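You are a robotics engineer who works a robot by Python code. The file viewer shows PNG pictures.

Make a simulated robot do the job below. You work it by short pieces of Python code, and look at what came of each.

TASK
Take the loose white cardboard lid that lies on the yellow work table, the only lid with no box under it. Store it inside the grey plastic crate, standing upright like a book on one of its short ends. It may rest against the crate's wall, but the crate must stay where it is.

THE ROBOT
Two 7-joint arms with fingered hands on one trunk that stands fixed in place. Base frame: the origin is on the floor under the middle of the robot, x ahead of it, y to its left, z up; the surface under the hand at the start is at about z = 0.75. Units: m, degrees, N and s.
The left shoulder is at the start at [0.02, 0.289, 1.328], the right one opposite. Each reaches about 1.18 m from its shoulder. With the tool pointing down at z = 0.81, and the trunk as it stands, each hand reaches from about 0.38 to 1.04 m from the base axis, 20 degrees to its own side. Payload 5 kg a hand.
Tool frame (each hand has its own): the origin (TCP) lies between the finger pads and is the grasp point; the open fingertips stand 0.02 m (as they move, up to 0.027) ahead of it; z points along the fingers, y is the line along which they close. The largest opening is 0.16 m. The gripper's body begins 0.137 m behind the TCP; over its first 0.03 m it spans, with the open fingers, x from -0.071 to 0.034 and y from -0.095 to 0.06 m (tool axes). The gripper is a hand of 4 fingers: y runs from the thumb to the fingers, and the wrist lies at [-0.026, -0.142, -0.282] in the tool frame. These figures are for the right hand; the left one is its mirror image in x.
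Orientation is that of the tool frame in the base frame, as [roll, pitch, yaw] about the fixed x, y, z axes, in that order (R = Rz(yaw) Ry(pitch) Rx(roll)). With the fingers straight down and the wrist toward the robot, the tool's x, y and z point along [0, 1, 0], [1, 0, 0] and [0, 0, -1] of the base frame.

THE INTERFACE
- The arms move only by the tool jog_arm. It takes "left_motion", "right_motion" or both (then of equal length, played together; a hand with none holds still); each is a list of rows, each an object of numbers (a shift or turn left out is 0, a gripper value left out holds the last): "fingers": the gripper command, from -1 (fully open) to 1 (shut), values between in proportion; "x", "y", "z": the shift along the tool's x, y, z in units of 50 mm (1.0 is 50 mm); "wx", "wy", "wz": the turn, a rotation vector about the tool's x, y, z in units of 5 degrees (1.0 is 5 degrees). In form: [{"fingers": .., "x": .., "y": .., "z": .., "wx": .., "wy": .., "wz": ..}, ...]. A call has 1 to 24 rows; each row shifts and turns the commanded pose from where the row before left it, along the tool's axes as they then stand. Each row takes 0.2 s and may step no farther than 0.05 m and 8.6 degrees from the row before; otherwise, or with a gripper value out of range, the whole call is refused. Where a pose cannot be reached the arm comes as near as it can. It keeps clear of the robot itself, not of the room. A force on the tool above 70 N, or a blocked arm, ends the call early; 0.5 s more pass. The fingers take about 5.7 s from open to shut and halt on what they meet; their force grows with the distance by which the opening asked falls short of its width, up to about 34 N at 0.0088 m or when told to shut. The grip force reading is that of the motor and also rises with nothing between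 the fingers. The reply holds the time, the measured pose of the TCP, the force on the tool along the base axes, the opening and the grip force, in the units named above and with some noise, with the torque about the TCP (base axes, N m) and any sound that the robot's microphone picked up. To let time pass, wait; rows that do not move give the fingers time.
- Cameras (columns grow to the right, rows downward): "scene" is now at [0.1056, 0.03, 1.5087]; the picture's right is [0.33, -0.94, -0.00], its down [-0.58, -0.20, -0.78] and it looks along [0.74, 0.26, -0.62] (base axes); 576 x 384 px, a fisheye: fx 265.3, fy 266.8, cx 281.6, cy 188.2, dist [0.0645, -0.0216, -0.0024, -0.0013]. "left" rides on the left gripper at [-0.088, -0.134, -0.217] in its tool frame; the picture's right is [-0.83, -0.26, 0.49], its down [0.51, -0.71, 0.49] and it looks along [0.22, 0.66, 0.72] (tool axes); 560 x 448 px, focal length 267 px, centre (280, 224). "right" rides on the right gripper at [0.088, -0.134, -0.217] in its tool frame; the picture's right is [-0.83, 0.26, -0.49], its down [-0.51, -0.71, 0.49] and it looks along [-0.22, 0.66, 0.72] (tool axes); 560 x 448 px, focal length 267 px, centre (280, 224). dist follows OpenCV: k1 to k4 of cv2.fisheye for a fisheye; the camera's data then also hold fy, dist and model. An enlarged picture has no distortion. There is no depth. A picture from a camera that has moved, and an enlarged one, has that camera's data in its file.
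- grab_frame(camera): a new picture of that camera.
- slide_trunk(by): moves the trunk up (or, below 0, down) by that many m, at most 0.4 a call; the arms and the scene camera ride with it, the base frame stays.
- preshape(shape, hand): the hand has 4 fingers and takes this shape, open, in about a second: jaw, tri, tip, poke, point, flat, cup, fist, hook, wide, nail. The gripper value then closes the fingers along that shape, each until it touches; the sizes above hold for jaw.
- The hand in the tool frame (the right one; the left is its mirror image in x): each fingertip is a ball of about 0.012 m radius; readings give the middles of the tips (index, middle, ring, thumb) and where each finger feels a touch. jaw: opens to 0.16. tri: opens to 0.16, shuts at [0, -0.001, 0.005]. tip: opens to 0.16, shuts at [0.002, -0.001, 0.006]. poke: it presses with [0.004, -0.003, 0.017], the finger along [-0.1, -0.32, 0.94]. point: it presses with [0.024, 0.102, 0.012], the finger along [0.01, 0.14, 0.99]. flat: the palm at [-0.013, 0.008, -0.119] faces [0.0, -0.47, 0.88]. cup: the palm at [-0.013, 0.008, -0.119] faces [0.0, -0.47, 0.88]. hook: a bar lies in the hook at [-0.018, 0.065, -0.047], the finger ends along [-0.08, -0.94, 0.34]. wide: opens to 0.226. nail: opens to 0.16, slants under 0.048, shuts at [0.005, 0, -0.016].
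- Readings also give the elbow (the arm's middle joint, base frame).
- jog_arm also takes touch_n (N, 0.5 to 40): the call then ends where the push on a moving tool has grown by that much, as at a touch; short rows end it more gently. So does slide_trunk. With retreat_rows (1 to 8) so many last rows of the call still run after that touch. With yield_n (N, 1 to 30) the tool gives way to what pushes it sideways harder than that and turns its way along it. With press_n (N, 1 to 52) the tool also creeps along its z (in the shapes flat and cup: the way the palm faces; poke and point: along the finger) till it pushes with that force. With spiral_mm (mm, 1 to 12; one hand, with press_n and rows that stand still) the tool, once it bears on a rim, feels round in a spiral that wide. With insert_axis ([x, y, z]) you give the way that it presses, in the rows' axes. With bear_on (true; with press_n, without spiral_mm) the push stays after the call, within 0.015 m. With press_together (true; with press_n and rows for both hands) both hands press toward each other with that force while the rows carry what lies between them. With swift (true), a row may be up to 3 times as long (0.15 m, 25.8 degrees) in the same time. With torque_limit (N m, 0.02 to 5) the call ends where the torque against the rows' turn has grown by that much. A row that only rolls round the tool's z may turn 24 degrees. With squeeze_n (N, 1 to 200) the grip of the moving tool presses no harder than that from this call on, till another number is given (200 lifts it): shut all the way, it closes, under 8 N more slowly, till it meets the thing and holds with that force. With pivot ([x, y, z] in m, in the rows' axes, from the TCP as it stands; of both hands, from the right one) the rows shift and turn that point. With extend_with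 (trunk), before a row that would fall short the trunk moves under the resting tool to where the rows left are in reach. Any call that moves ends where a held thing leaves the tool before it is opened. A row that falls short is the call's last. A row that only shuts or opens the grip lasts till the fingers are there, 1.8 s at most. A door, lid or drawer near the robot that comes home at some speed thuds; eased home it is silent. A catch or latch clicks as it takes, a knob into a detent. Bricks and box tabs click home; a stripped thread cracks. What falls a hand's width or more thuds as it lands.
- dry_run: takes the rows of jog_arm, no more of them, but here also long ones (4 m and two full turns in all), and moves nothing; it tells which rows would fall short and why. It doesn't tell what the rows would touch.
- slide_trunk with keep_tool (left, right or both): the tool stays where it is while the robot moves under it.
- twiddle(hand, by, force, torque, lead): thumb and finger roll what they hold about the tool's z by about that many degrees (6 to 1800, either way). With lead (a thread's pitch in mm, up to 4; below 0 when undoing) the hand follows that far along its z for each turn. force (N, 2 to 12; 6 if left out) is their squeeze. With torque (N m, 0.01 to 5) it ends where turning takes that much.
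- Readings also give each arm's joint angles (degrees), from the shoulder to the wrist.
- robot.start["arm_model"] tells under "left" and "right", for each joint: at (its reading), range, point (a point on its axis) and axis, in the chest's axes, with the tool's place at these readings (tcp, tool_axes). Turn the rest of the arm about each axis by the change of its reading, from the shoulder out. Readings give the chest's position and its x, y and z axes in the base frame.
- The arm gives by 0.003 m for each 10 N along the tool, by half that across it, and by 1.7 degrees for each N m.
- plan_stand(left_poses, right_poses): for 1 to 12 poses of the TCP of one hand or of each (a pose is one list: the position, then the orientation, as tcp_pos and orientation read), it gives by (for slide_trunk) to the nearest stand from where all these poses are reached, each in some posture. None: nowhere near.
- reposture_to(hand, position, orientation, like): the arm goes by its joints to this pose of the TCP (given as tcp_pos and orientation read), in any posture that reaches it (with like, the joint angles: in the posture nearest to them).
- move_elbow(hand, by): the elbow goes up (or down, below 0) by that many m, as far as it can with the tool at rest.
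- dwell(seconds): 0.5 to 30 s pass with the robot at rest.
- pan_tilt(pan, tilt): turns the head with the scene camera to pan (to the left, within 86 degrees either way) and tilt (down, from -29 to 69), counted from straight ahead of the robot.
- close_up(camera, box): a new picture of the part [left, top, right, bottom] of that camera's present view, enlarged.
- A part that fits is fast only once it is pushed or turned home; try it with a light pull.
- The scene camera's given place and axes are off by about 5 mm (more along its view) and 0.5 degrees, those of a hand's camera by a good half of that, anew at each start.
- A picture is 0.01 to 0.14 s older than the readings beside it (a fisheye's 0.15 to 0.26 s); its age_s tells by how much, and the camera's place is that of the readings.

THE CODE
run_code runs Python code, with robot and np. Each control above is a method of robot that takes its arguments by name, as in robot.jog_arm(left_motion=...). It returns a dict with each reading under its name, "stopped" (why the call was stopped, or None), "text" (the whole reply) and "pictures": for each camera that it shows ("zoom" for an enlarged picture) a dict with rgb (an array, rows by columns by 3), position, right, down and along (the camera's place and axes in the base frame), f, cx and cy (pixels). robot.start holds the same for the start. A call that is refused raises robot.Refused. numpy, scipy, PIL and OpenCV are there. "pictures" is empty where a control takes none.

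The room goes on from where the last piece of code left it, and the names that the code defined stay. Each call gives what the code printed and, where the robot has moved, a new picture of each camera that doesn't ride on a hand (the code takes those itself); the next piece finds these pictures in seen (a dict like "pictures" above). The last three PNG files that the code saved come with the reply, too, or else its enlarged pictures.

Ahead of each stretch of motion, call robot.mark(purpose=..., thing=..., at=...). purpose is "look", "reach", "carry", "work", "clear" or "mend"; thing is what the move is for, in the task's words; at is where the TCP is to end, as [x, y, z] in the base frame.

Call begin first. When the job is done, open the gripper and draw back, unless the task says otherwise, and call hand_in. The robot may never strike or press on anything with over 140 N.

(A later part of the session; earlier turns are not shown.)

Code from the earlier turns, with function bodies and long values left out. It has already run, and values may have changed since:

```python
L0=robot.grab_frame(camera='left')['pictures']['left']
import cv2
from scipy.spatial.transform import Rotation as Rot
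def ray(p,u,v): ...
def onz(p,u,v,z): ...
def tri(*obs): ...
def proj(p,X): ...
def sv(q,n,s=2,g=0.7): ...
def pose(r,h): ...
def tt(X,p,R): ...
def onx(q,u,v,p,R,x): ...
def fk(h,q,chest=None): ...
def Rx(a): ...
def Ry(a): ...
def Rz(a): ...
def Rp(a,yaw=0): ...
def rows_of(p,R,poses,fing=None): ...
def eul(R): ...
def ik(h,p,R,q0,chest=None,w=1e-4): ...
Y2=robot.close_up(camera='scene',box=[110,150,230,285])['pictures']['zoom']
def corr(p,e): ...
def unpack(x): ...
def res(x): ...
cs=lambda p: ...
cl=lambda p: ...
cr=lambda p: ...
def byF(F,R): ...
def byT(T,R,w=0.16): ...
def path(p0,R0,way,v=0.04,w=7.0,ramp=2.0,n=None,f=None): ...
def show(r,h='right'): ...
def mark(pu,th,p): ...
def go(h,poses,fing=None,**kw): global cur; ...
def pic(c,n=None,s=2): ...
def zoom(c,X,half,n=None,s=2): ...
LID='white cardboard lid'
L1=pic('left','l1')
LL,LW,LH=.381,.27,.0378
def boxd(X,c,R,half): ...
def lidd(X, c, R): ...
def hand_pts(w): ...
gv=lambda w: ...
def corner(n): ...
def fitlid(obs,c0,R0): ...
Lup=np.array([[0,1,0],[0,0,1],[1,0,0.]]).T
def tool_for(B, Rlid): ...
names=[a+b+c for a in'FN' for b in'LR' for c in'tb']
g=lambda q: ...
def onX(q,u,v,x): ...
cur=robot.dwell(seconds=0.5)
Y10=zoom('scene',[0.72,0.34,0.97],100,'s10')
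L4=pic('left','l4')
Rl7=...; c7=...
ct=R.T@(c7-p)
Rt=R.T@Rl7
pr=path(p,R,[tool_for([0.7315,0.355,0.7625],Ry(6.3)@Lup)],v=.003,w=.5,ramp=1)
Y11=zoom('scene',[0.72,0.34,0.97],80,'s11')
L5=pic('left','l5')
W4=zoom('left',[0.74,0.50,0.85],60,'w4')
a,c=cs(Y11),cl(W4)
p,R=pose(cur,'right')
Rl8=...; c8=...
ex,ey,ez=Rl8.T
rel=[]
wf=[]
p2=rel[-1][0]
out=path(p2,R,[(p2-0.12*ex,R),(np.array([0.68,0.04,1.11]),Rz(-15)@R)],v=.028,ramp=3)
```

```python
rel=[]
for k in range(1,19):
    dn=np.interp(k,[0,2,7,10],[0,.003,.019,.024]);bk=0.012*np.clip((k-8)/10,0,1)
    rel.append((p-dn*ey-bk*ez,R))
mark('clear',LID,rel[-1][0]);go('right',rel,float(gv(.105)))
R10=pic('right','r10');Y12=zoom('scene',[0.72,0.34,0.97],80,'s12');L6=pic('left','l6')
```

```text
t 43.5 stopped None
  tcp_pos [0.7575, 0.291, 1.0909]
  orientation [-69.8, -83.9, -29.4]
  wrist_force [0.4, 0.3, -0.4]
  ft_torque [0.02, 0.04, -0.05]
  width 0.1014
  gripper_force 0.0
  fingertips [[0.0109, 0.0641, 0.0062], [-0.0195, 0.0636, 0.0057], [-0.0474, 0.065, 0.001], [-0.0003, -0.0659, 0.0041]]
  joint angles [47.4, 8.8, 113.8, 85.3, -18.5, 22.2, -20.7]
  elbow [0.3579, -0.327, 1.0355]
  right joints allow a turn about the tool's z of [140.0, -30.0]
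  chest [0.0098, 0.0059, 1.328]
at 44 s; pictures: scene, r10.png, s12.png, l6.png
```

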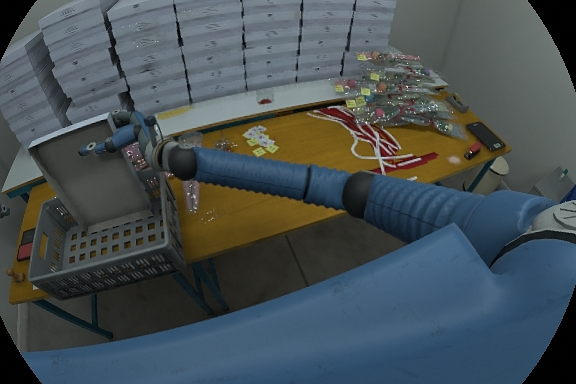

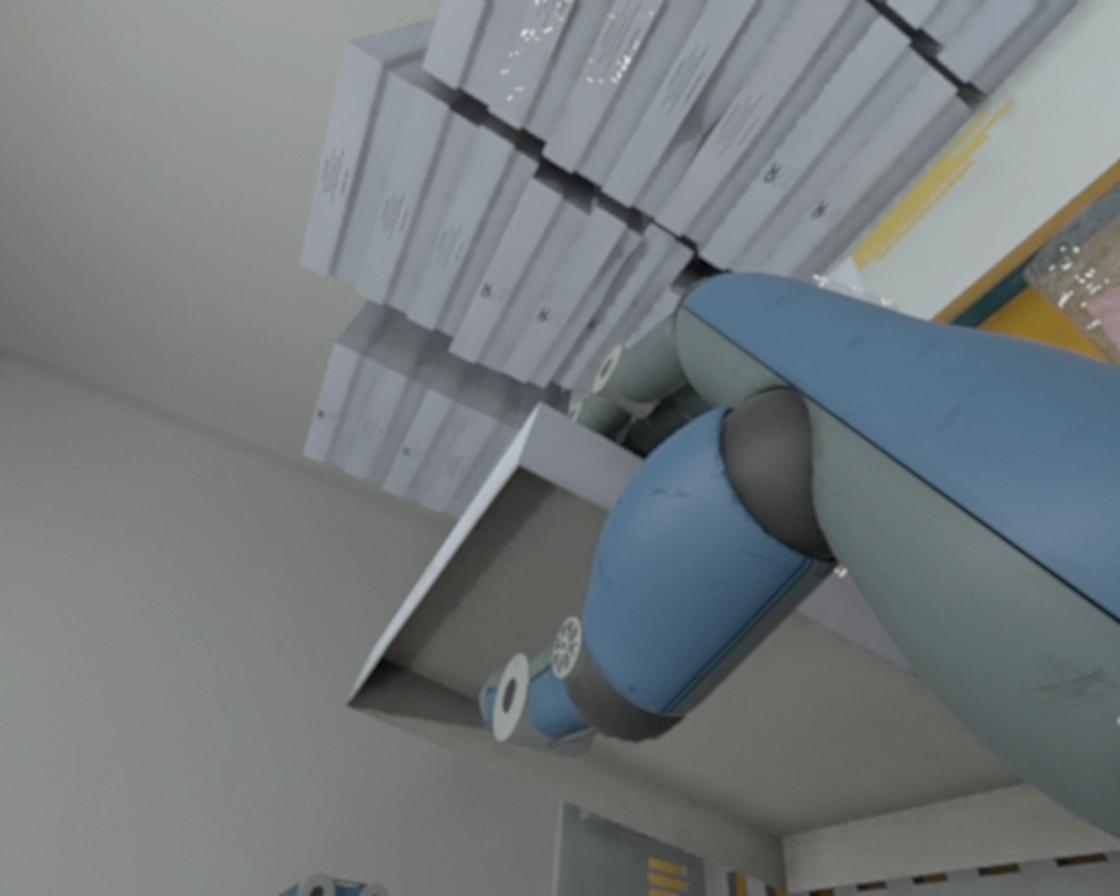

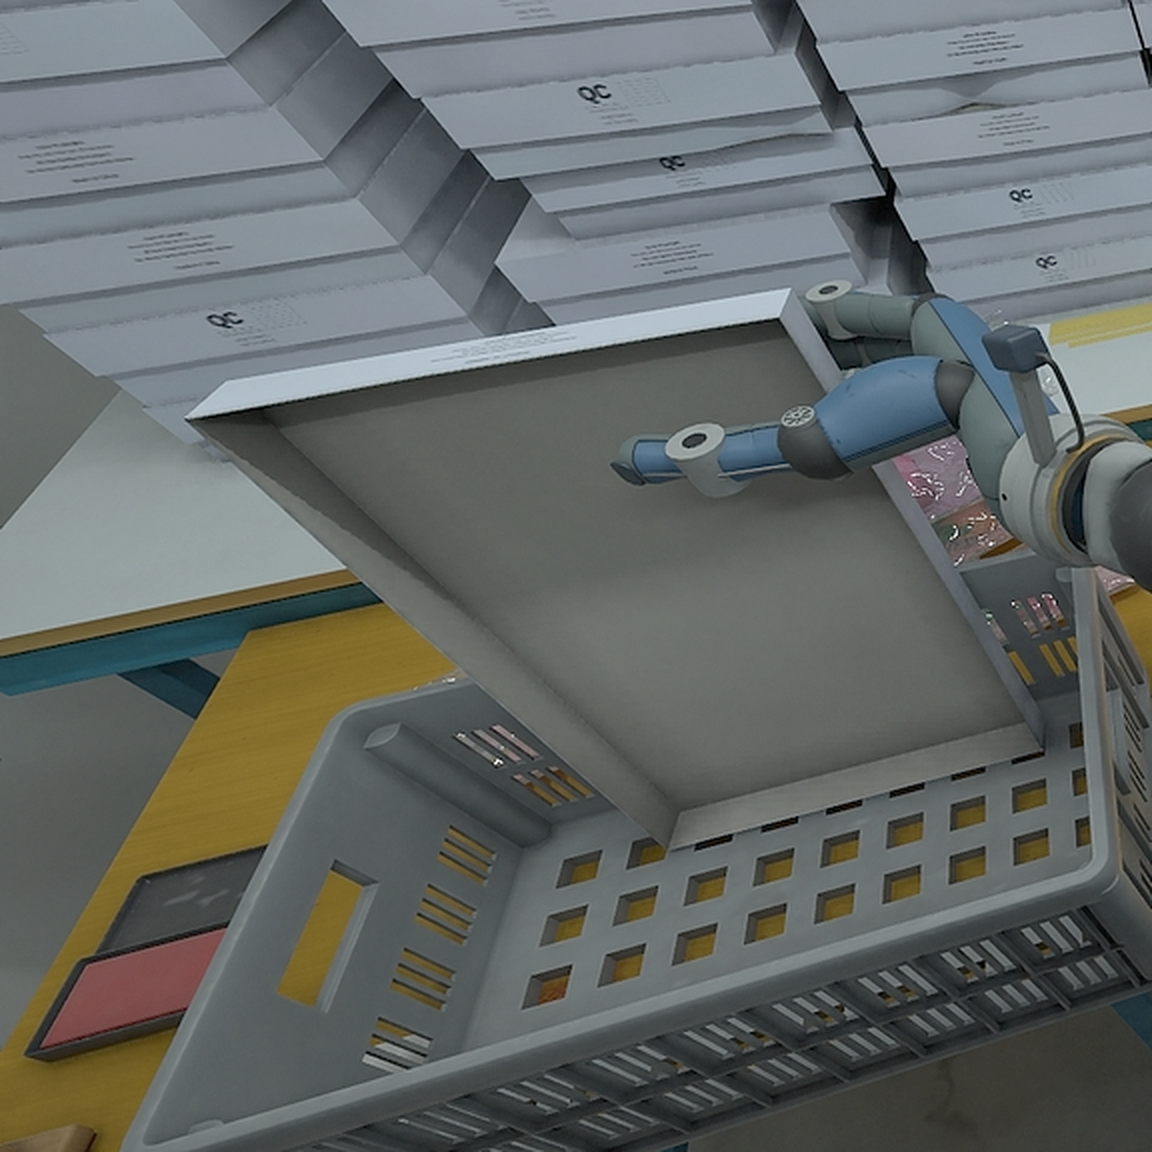

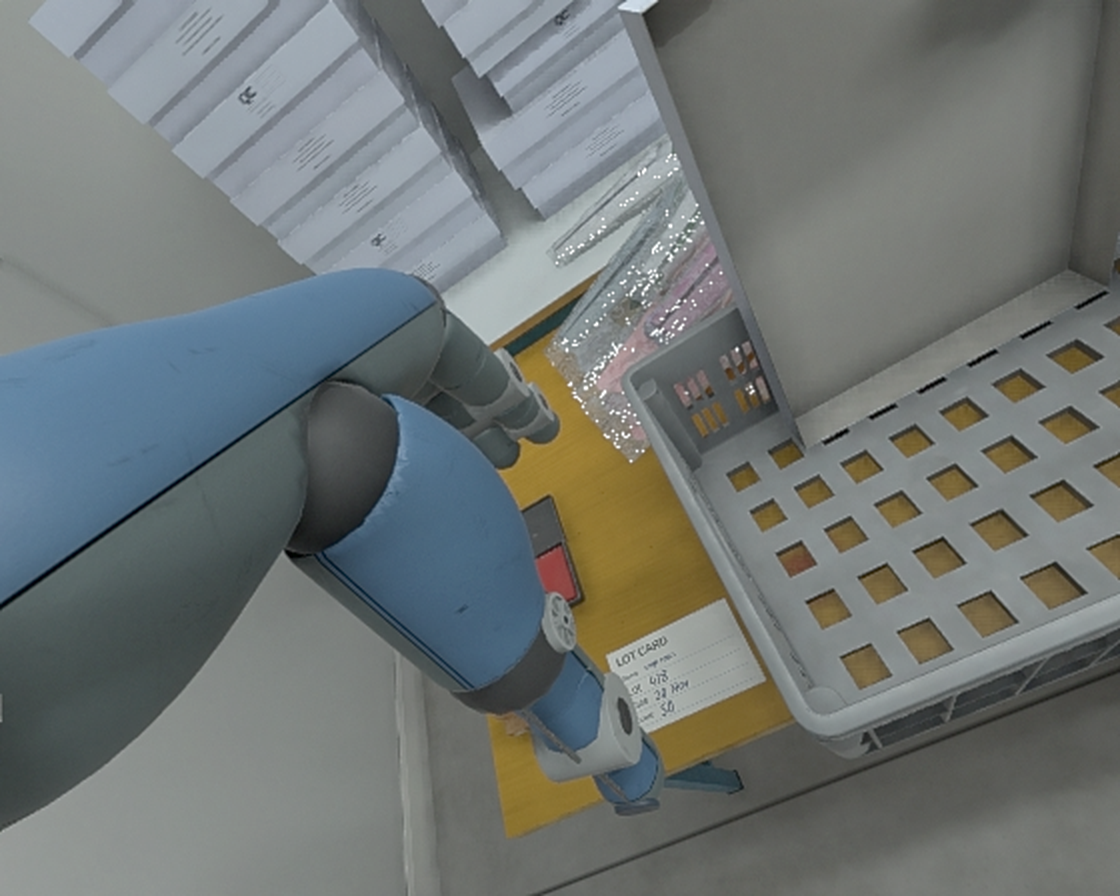

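```python
p2,R=pose(cur,'right')
out=path(p2,R,[(p2+[0,-0.12,0],R),(np.array([0.69,0.04,1.11]),Rz(-15)@R)],v=.028,ramp=3)
mark('clear',LID,out[-1][0]);go('right',out,-1.0)
R11=pic('right','r11');Y13=zoom('scene',[0.72,0.34,0.97],80,'s13');L7=pic('left','l7')
print('crate shift px',cv2.phaseCorrelate(g(L1)[250:350,390:550],g(L7)[250:350,390:550]),'lid',cv2.phaseCorrelate(g(L6)[0:220,300:560],g(L7)[0:220,300:560]))
```

```text
t 46.6 stopped None
  tcp_pos [0.6889, 0.0411, 1.1098]
  orientation [-73.0, -84.1, -41.1]
  wrist_force [-1.2, 0.8, 0.6]
  ft_torque [-0.01, -0.03, 0.01]
  width 0.152
  gripper_force 0.1
  fingertips [[0.0107, 0.0911, 0.0045], [-0.0193, 0.0918, 0.0059], [-0.0477, 0.0929, 0.0003], [-0.0006, -0.0928, 0.0037]]
  joint angles [33.1, 34.6, 122.4, 119.3, -22.0, 39.6, -19.1]
  elbow [0.2486, -0.5185, 1.0141]
  right joints allow a turn about the tool's z of [250.0, -30.0]
  chest [0.0064, 0.0045, 1.327]
crate shift px ((-0.34683575378898013, 0.24027739092343126), 1.0066890033483504) lid ((-0.11725256191922995, 0.4316481881354406), 0.9723244685420284)
at 49 s; pictures: scene, r11.png, s13.png, l7.png
```

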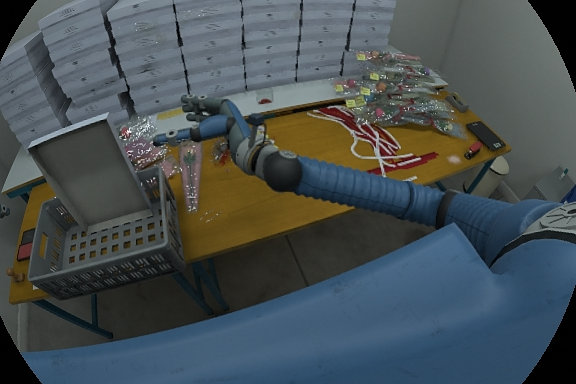

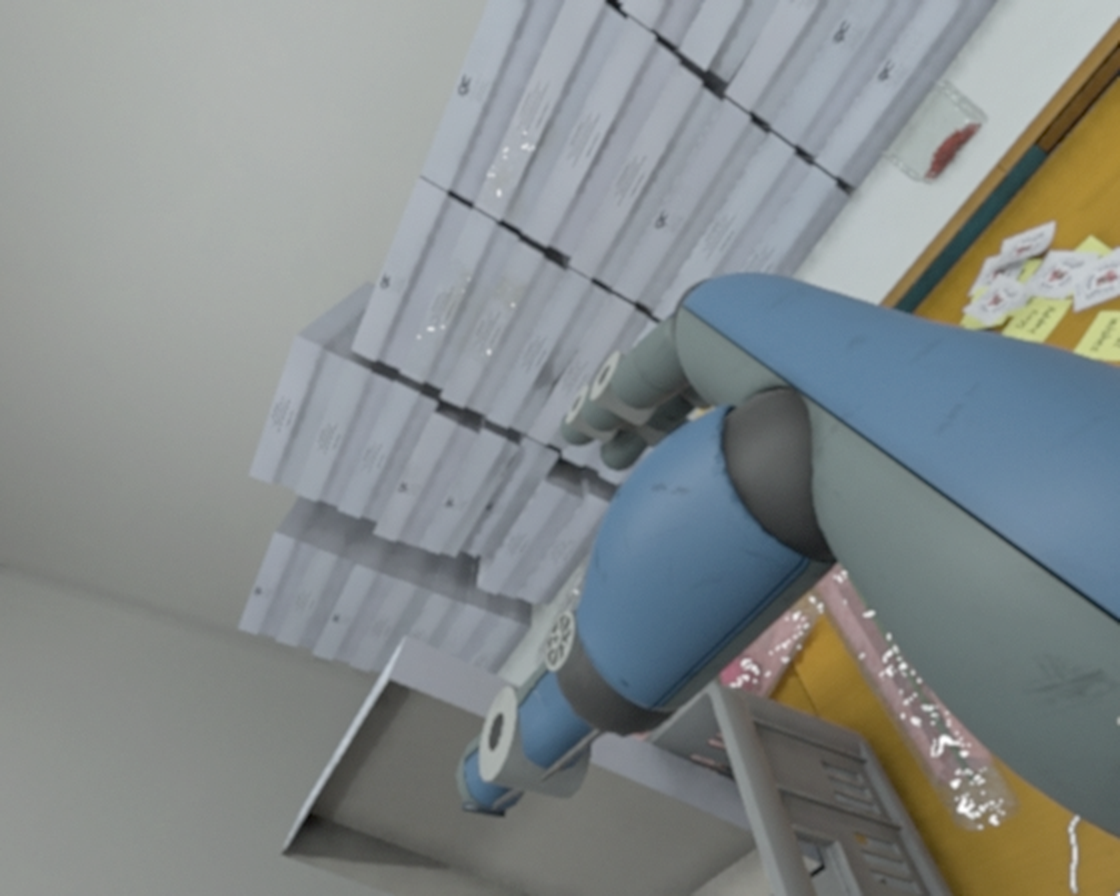

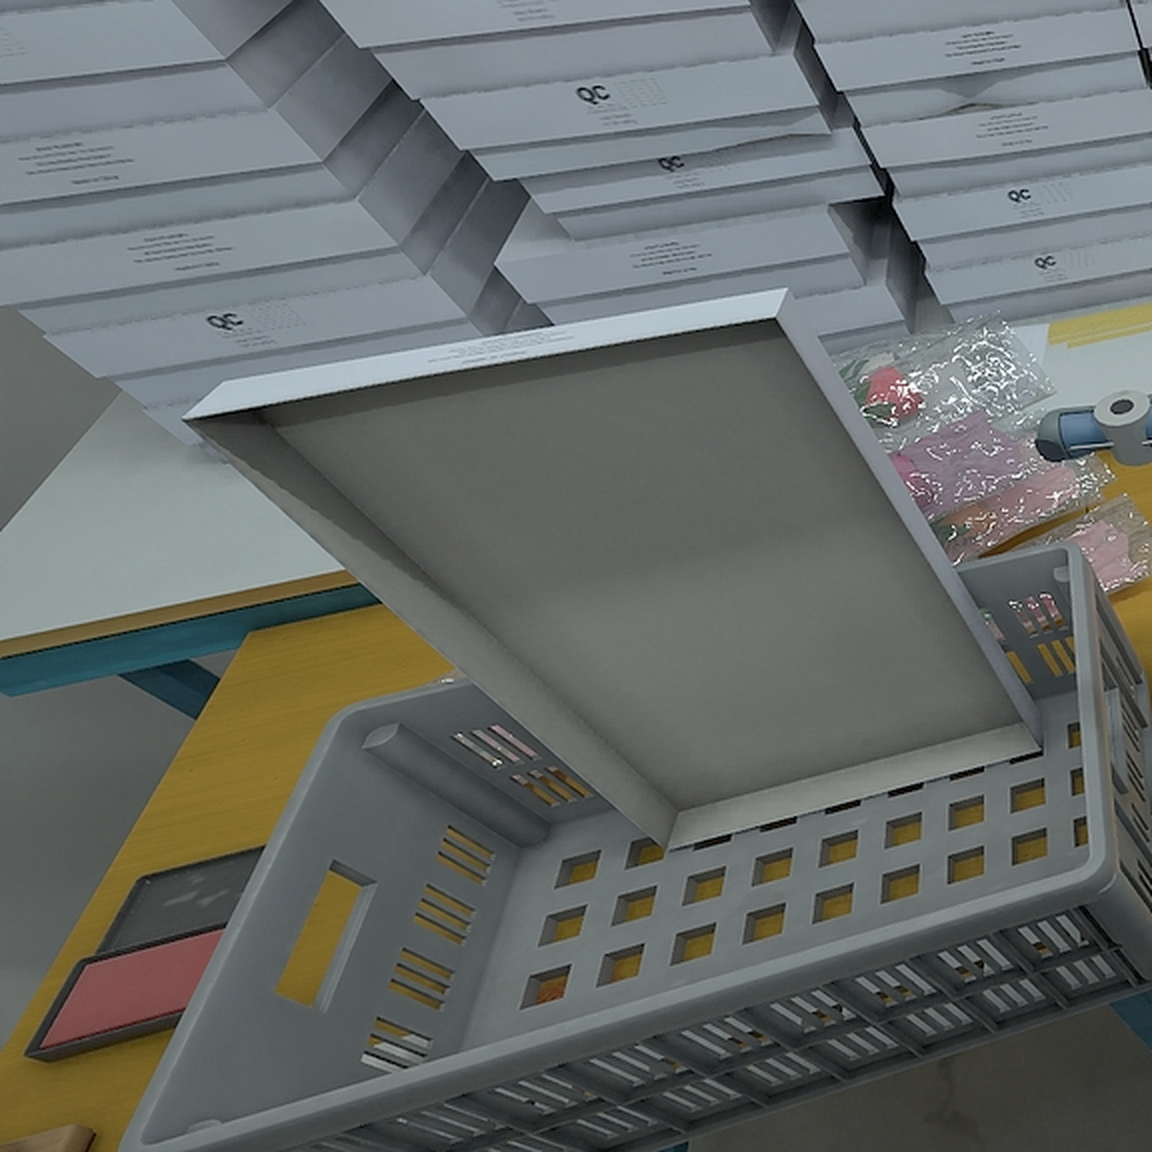

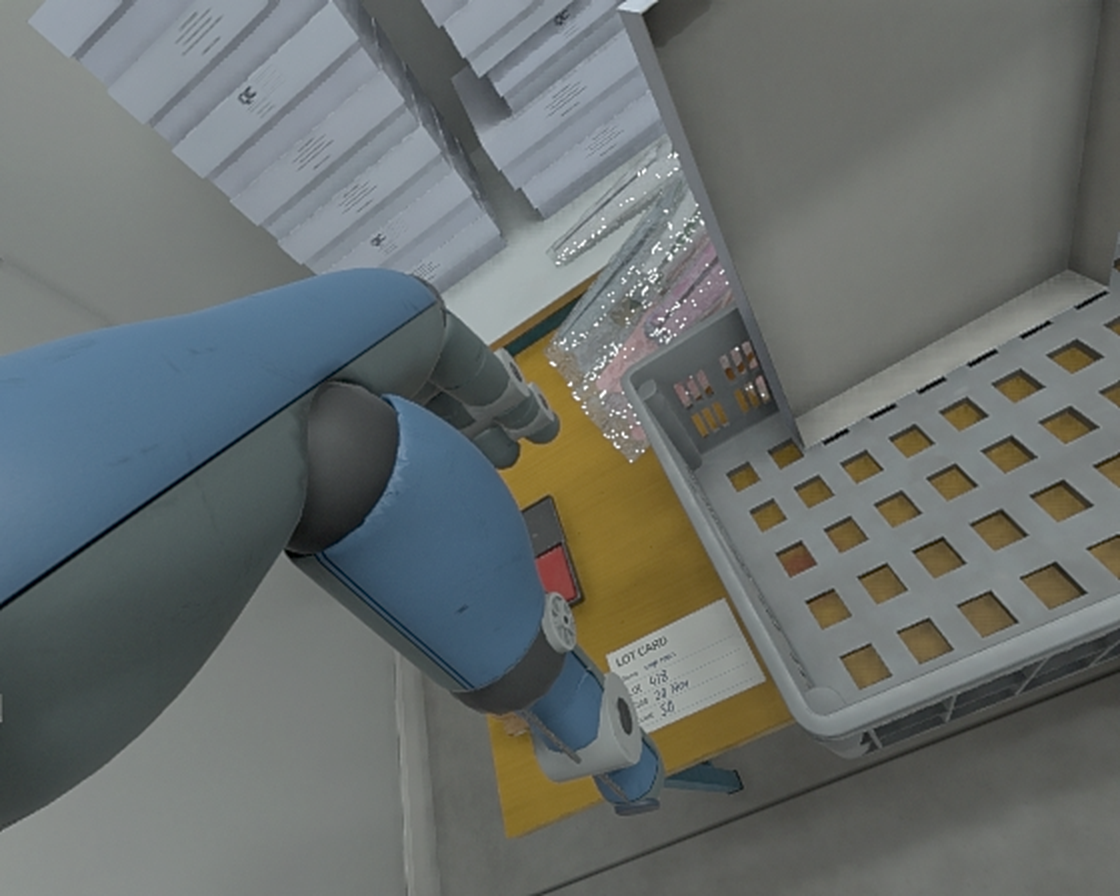

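```python
Wa=zoom('left',[0.74,0.50,0.85],60)
cur=robot.dwell(seconds=2)
Wb=zoom('left',[0.74,0.50,0.85],60,'wb');L8=pic('left')
print('foot shift px',cv2.phaseCorrelate(g(Wa)[280:380,330:450],g(Wb)[280:380,330:450]),'top shift px',cv2.phaseCorrelate(g(L7)[0:40,305:360],g(L8)[0:40,305:360]))
a=cs(Y13);c=cl(L7)
c9,Rl9=fitlid([(a,183,418,'FLb'),(a,223,381,'FLt'),(a,788,288,'NLt'),(a,776,318,'NLb'),(a,1041,753,'NRb'),(a,667,851,'FRb'),(c,804,448,'FRb'),(c,641,13,'FLb'),(c,619,9,'FLt')],c8,Rl8)
print(c9,'lean',np.degrees(np.arccos(Rl9[2,1])),[ (n,(c9+Rl9@corner(n)).round(3)) for n in('FRt','NRt')])
```

```text
foot shift px ((-0.009386658585682994, -0.027290224743083513), 0.9953680127461751) top shift px ((-0.06343670943033786, -0.0027491317630072842), 0.9899842530488968)
res [ 0.7  2.7  0.8  3.   0.6  1.7  0.8  1.   0.8 -1.6  0.9  0.2  0.6  0.6 -2.1 -1.3 -2.2 -1.6]
[0.7519 0.3584 0.9516] lean 5.95399686679756 [('FRt', array([0.732, 0.494, 0.762])), ('NRt', array([0.732, 0.224, 0.762]))]
at 54 s; pictures: scene, wb.png
```

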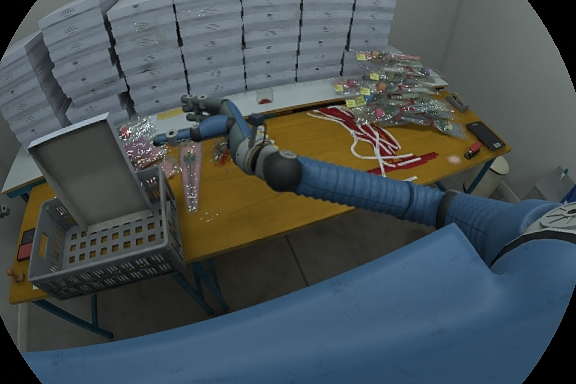

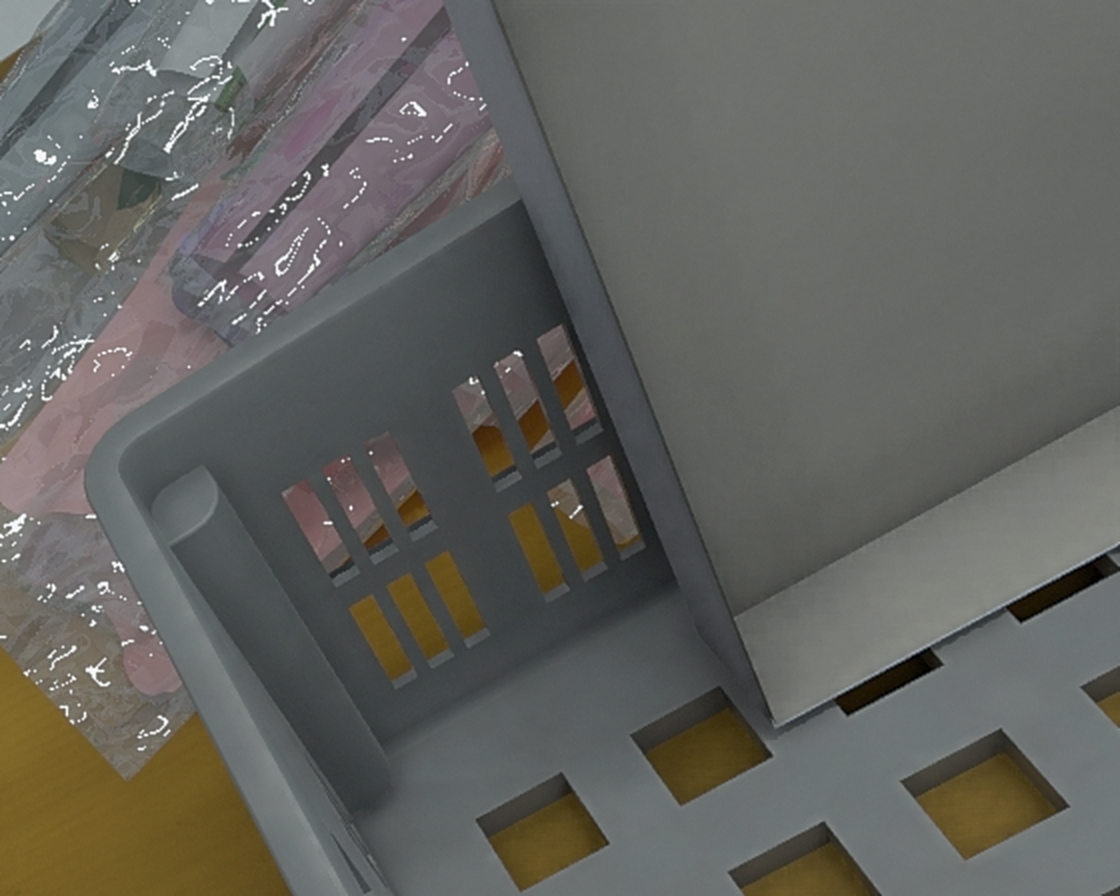

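Request:
hand_in()

```text
Handed in.
```

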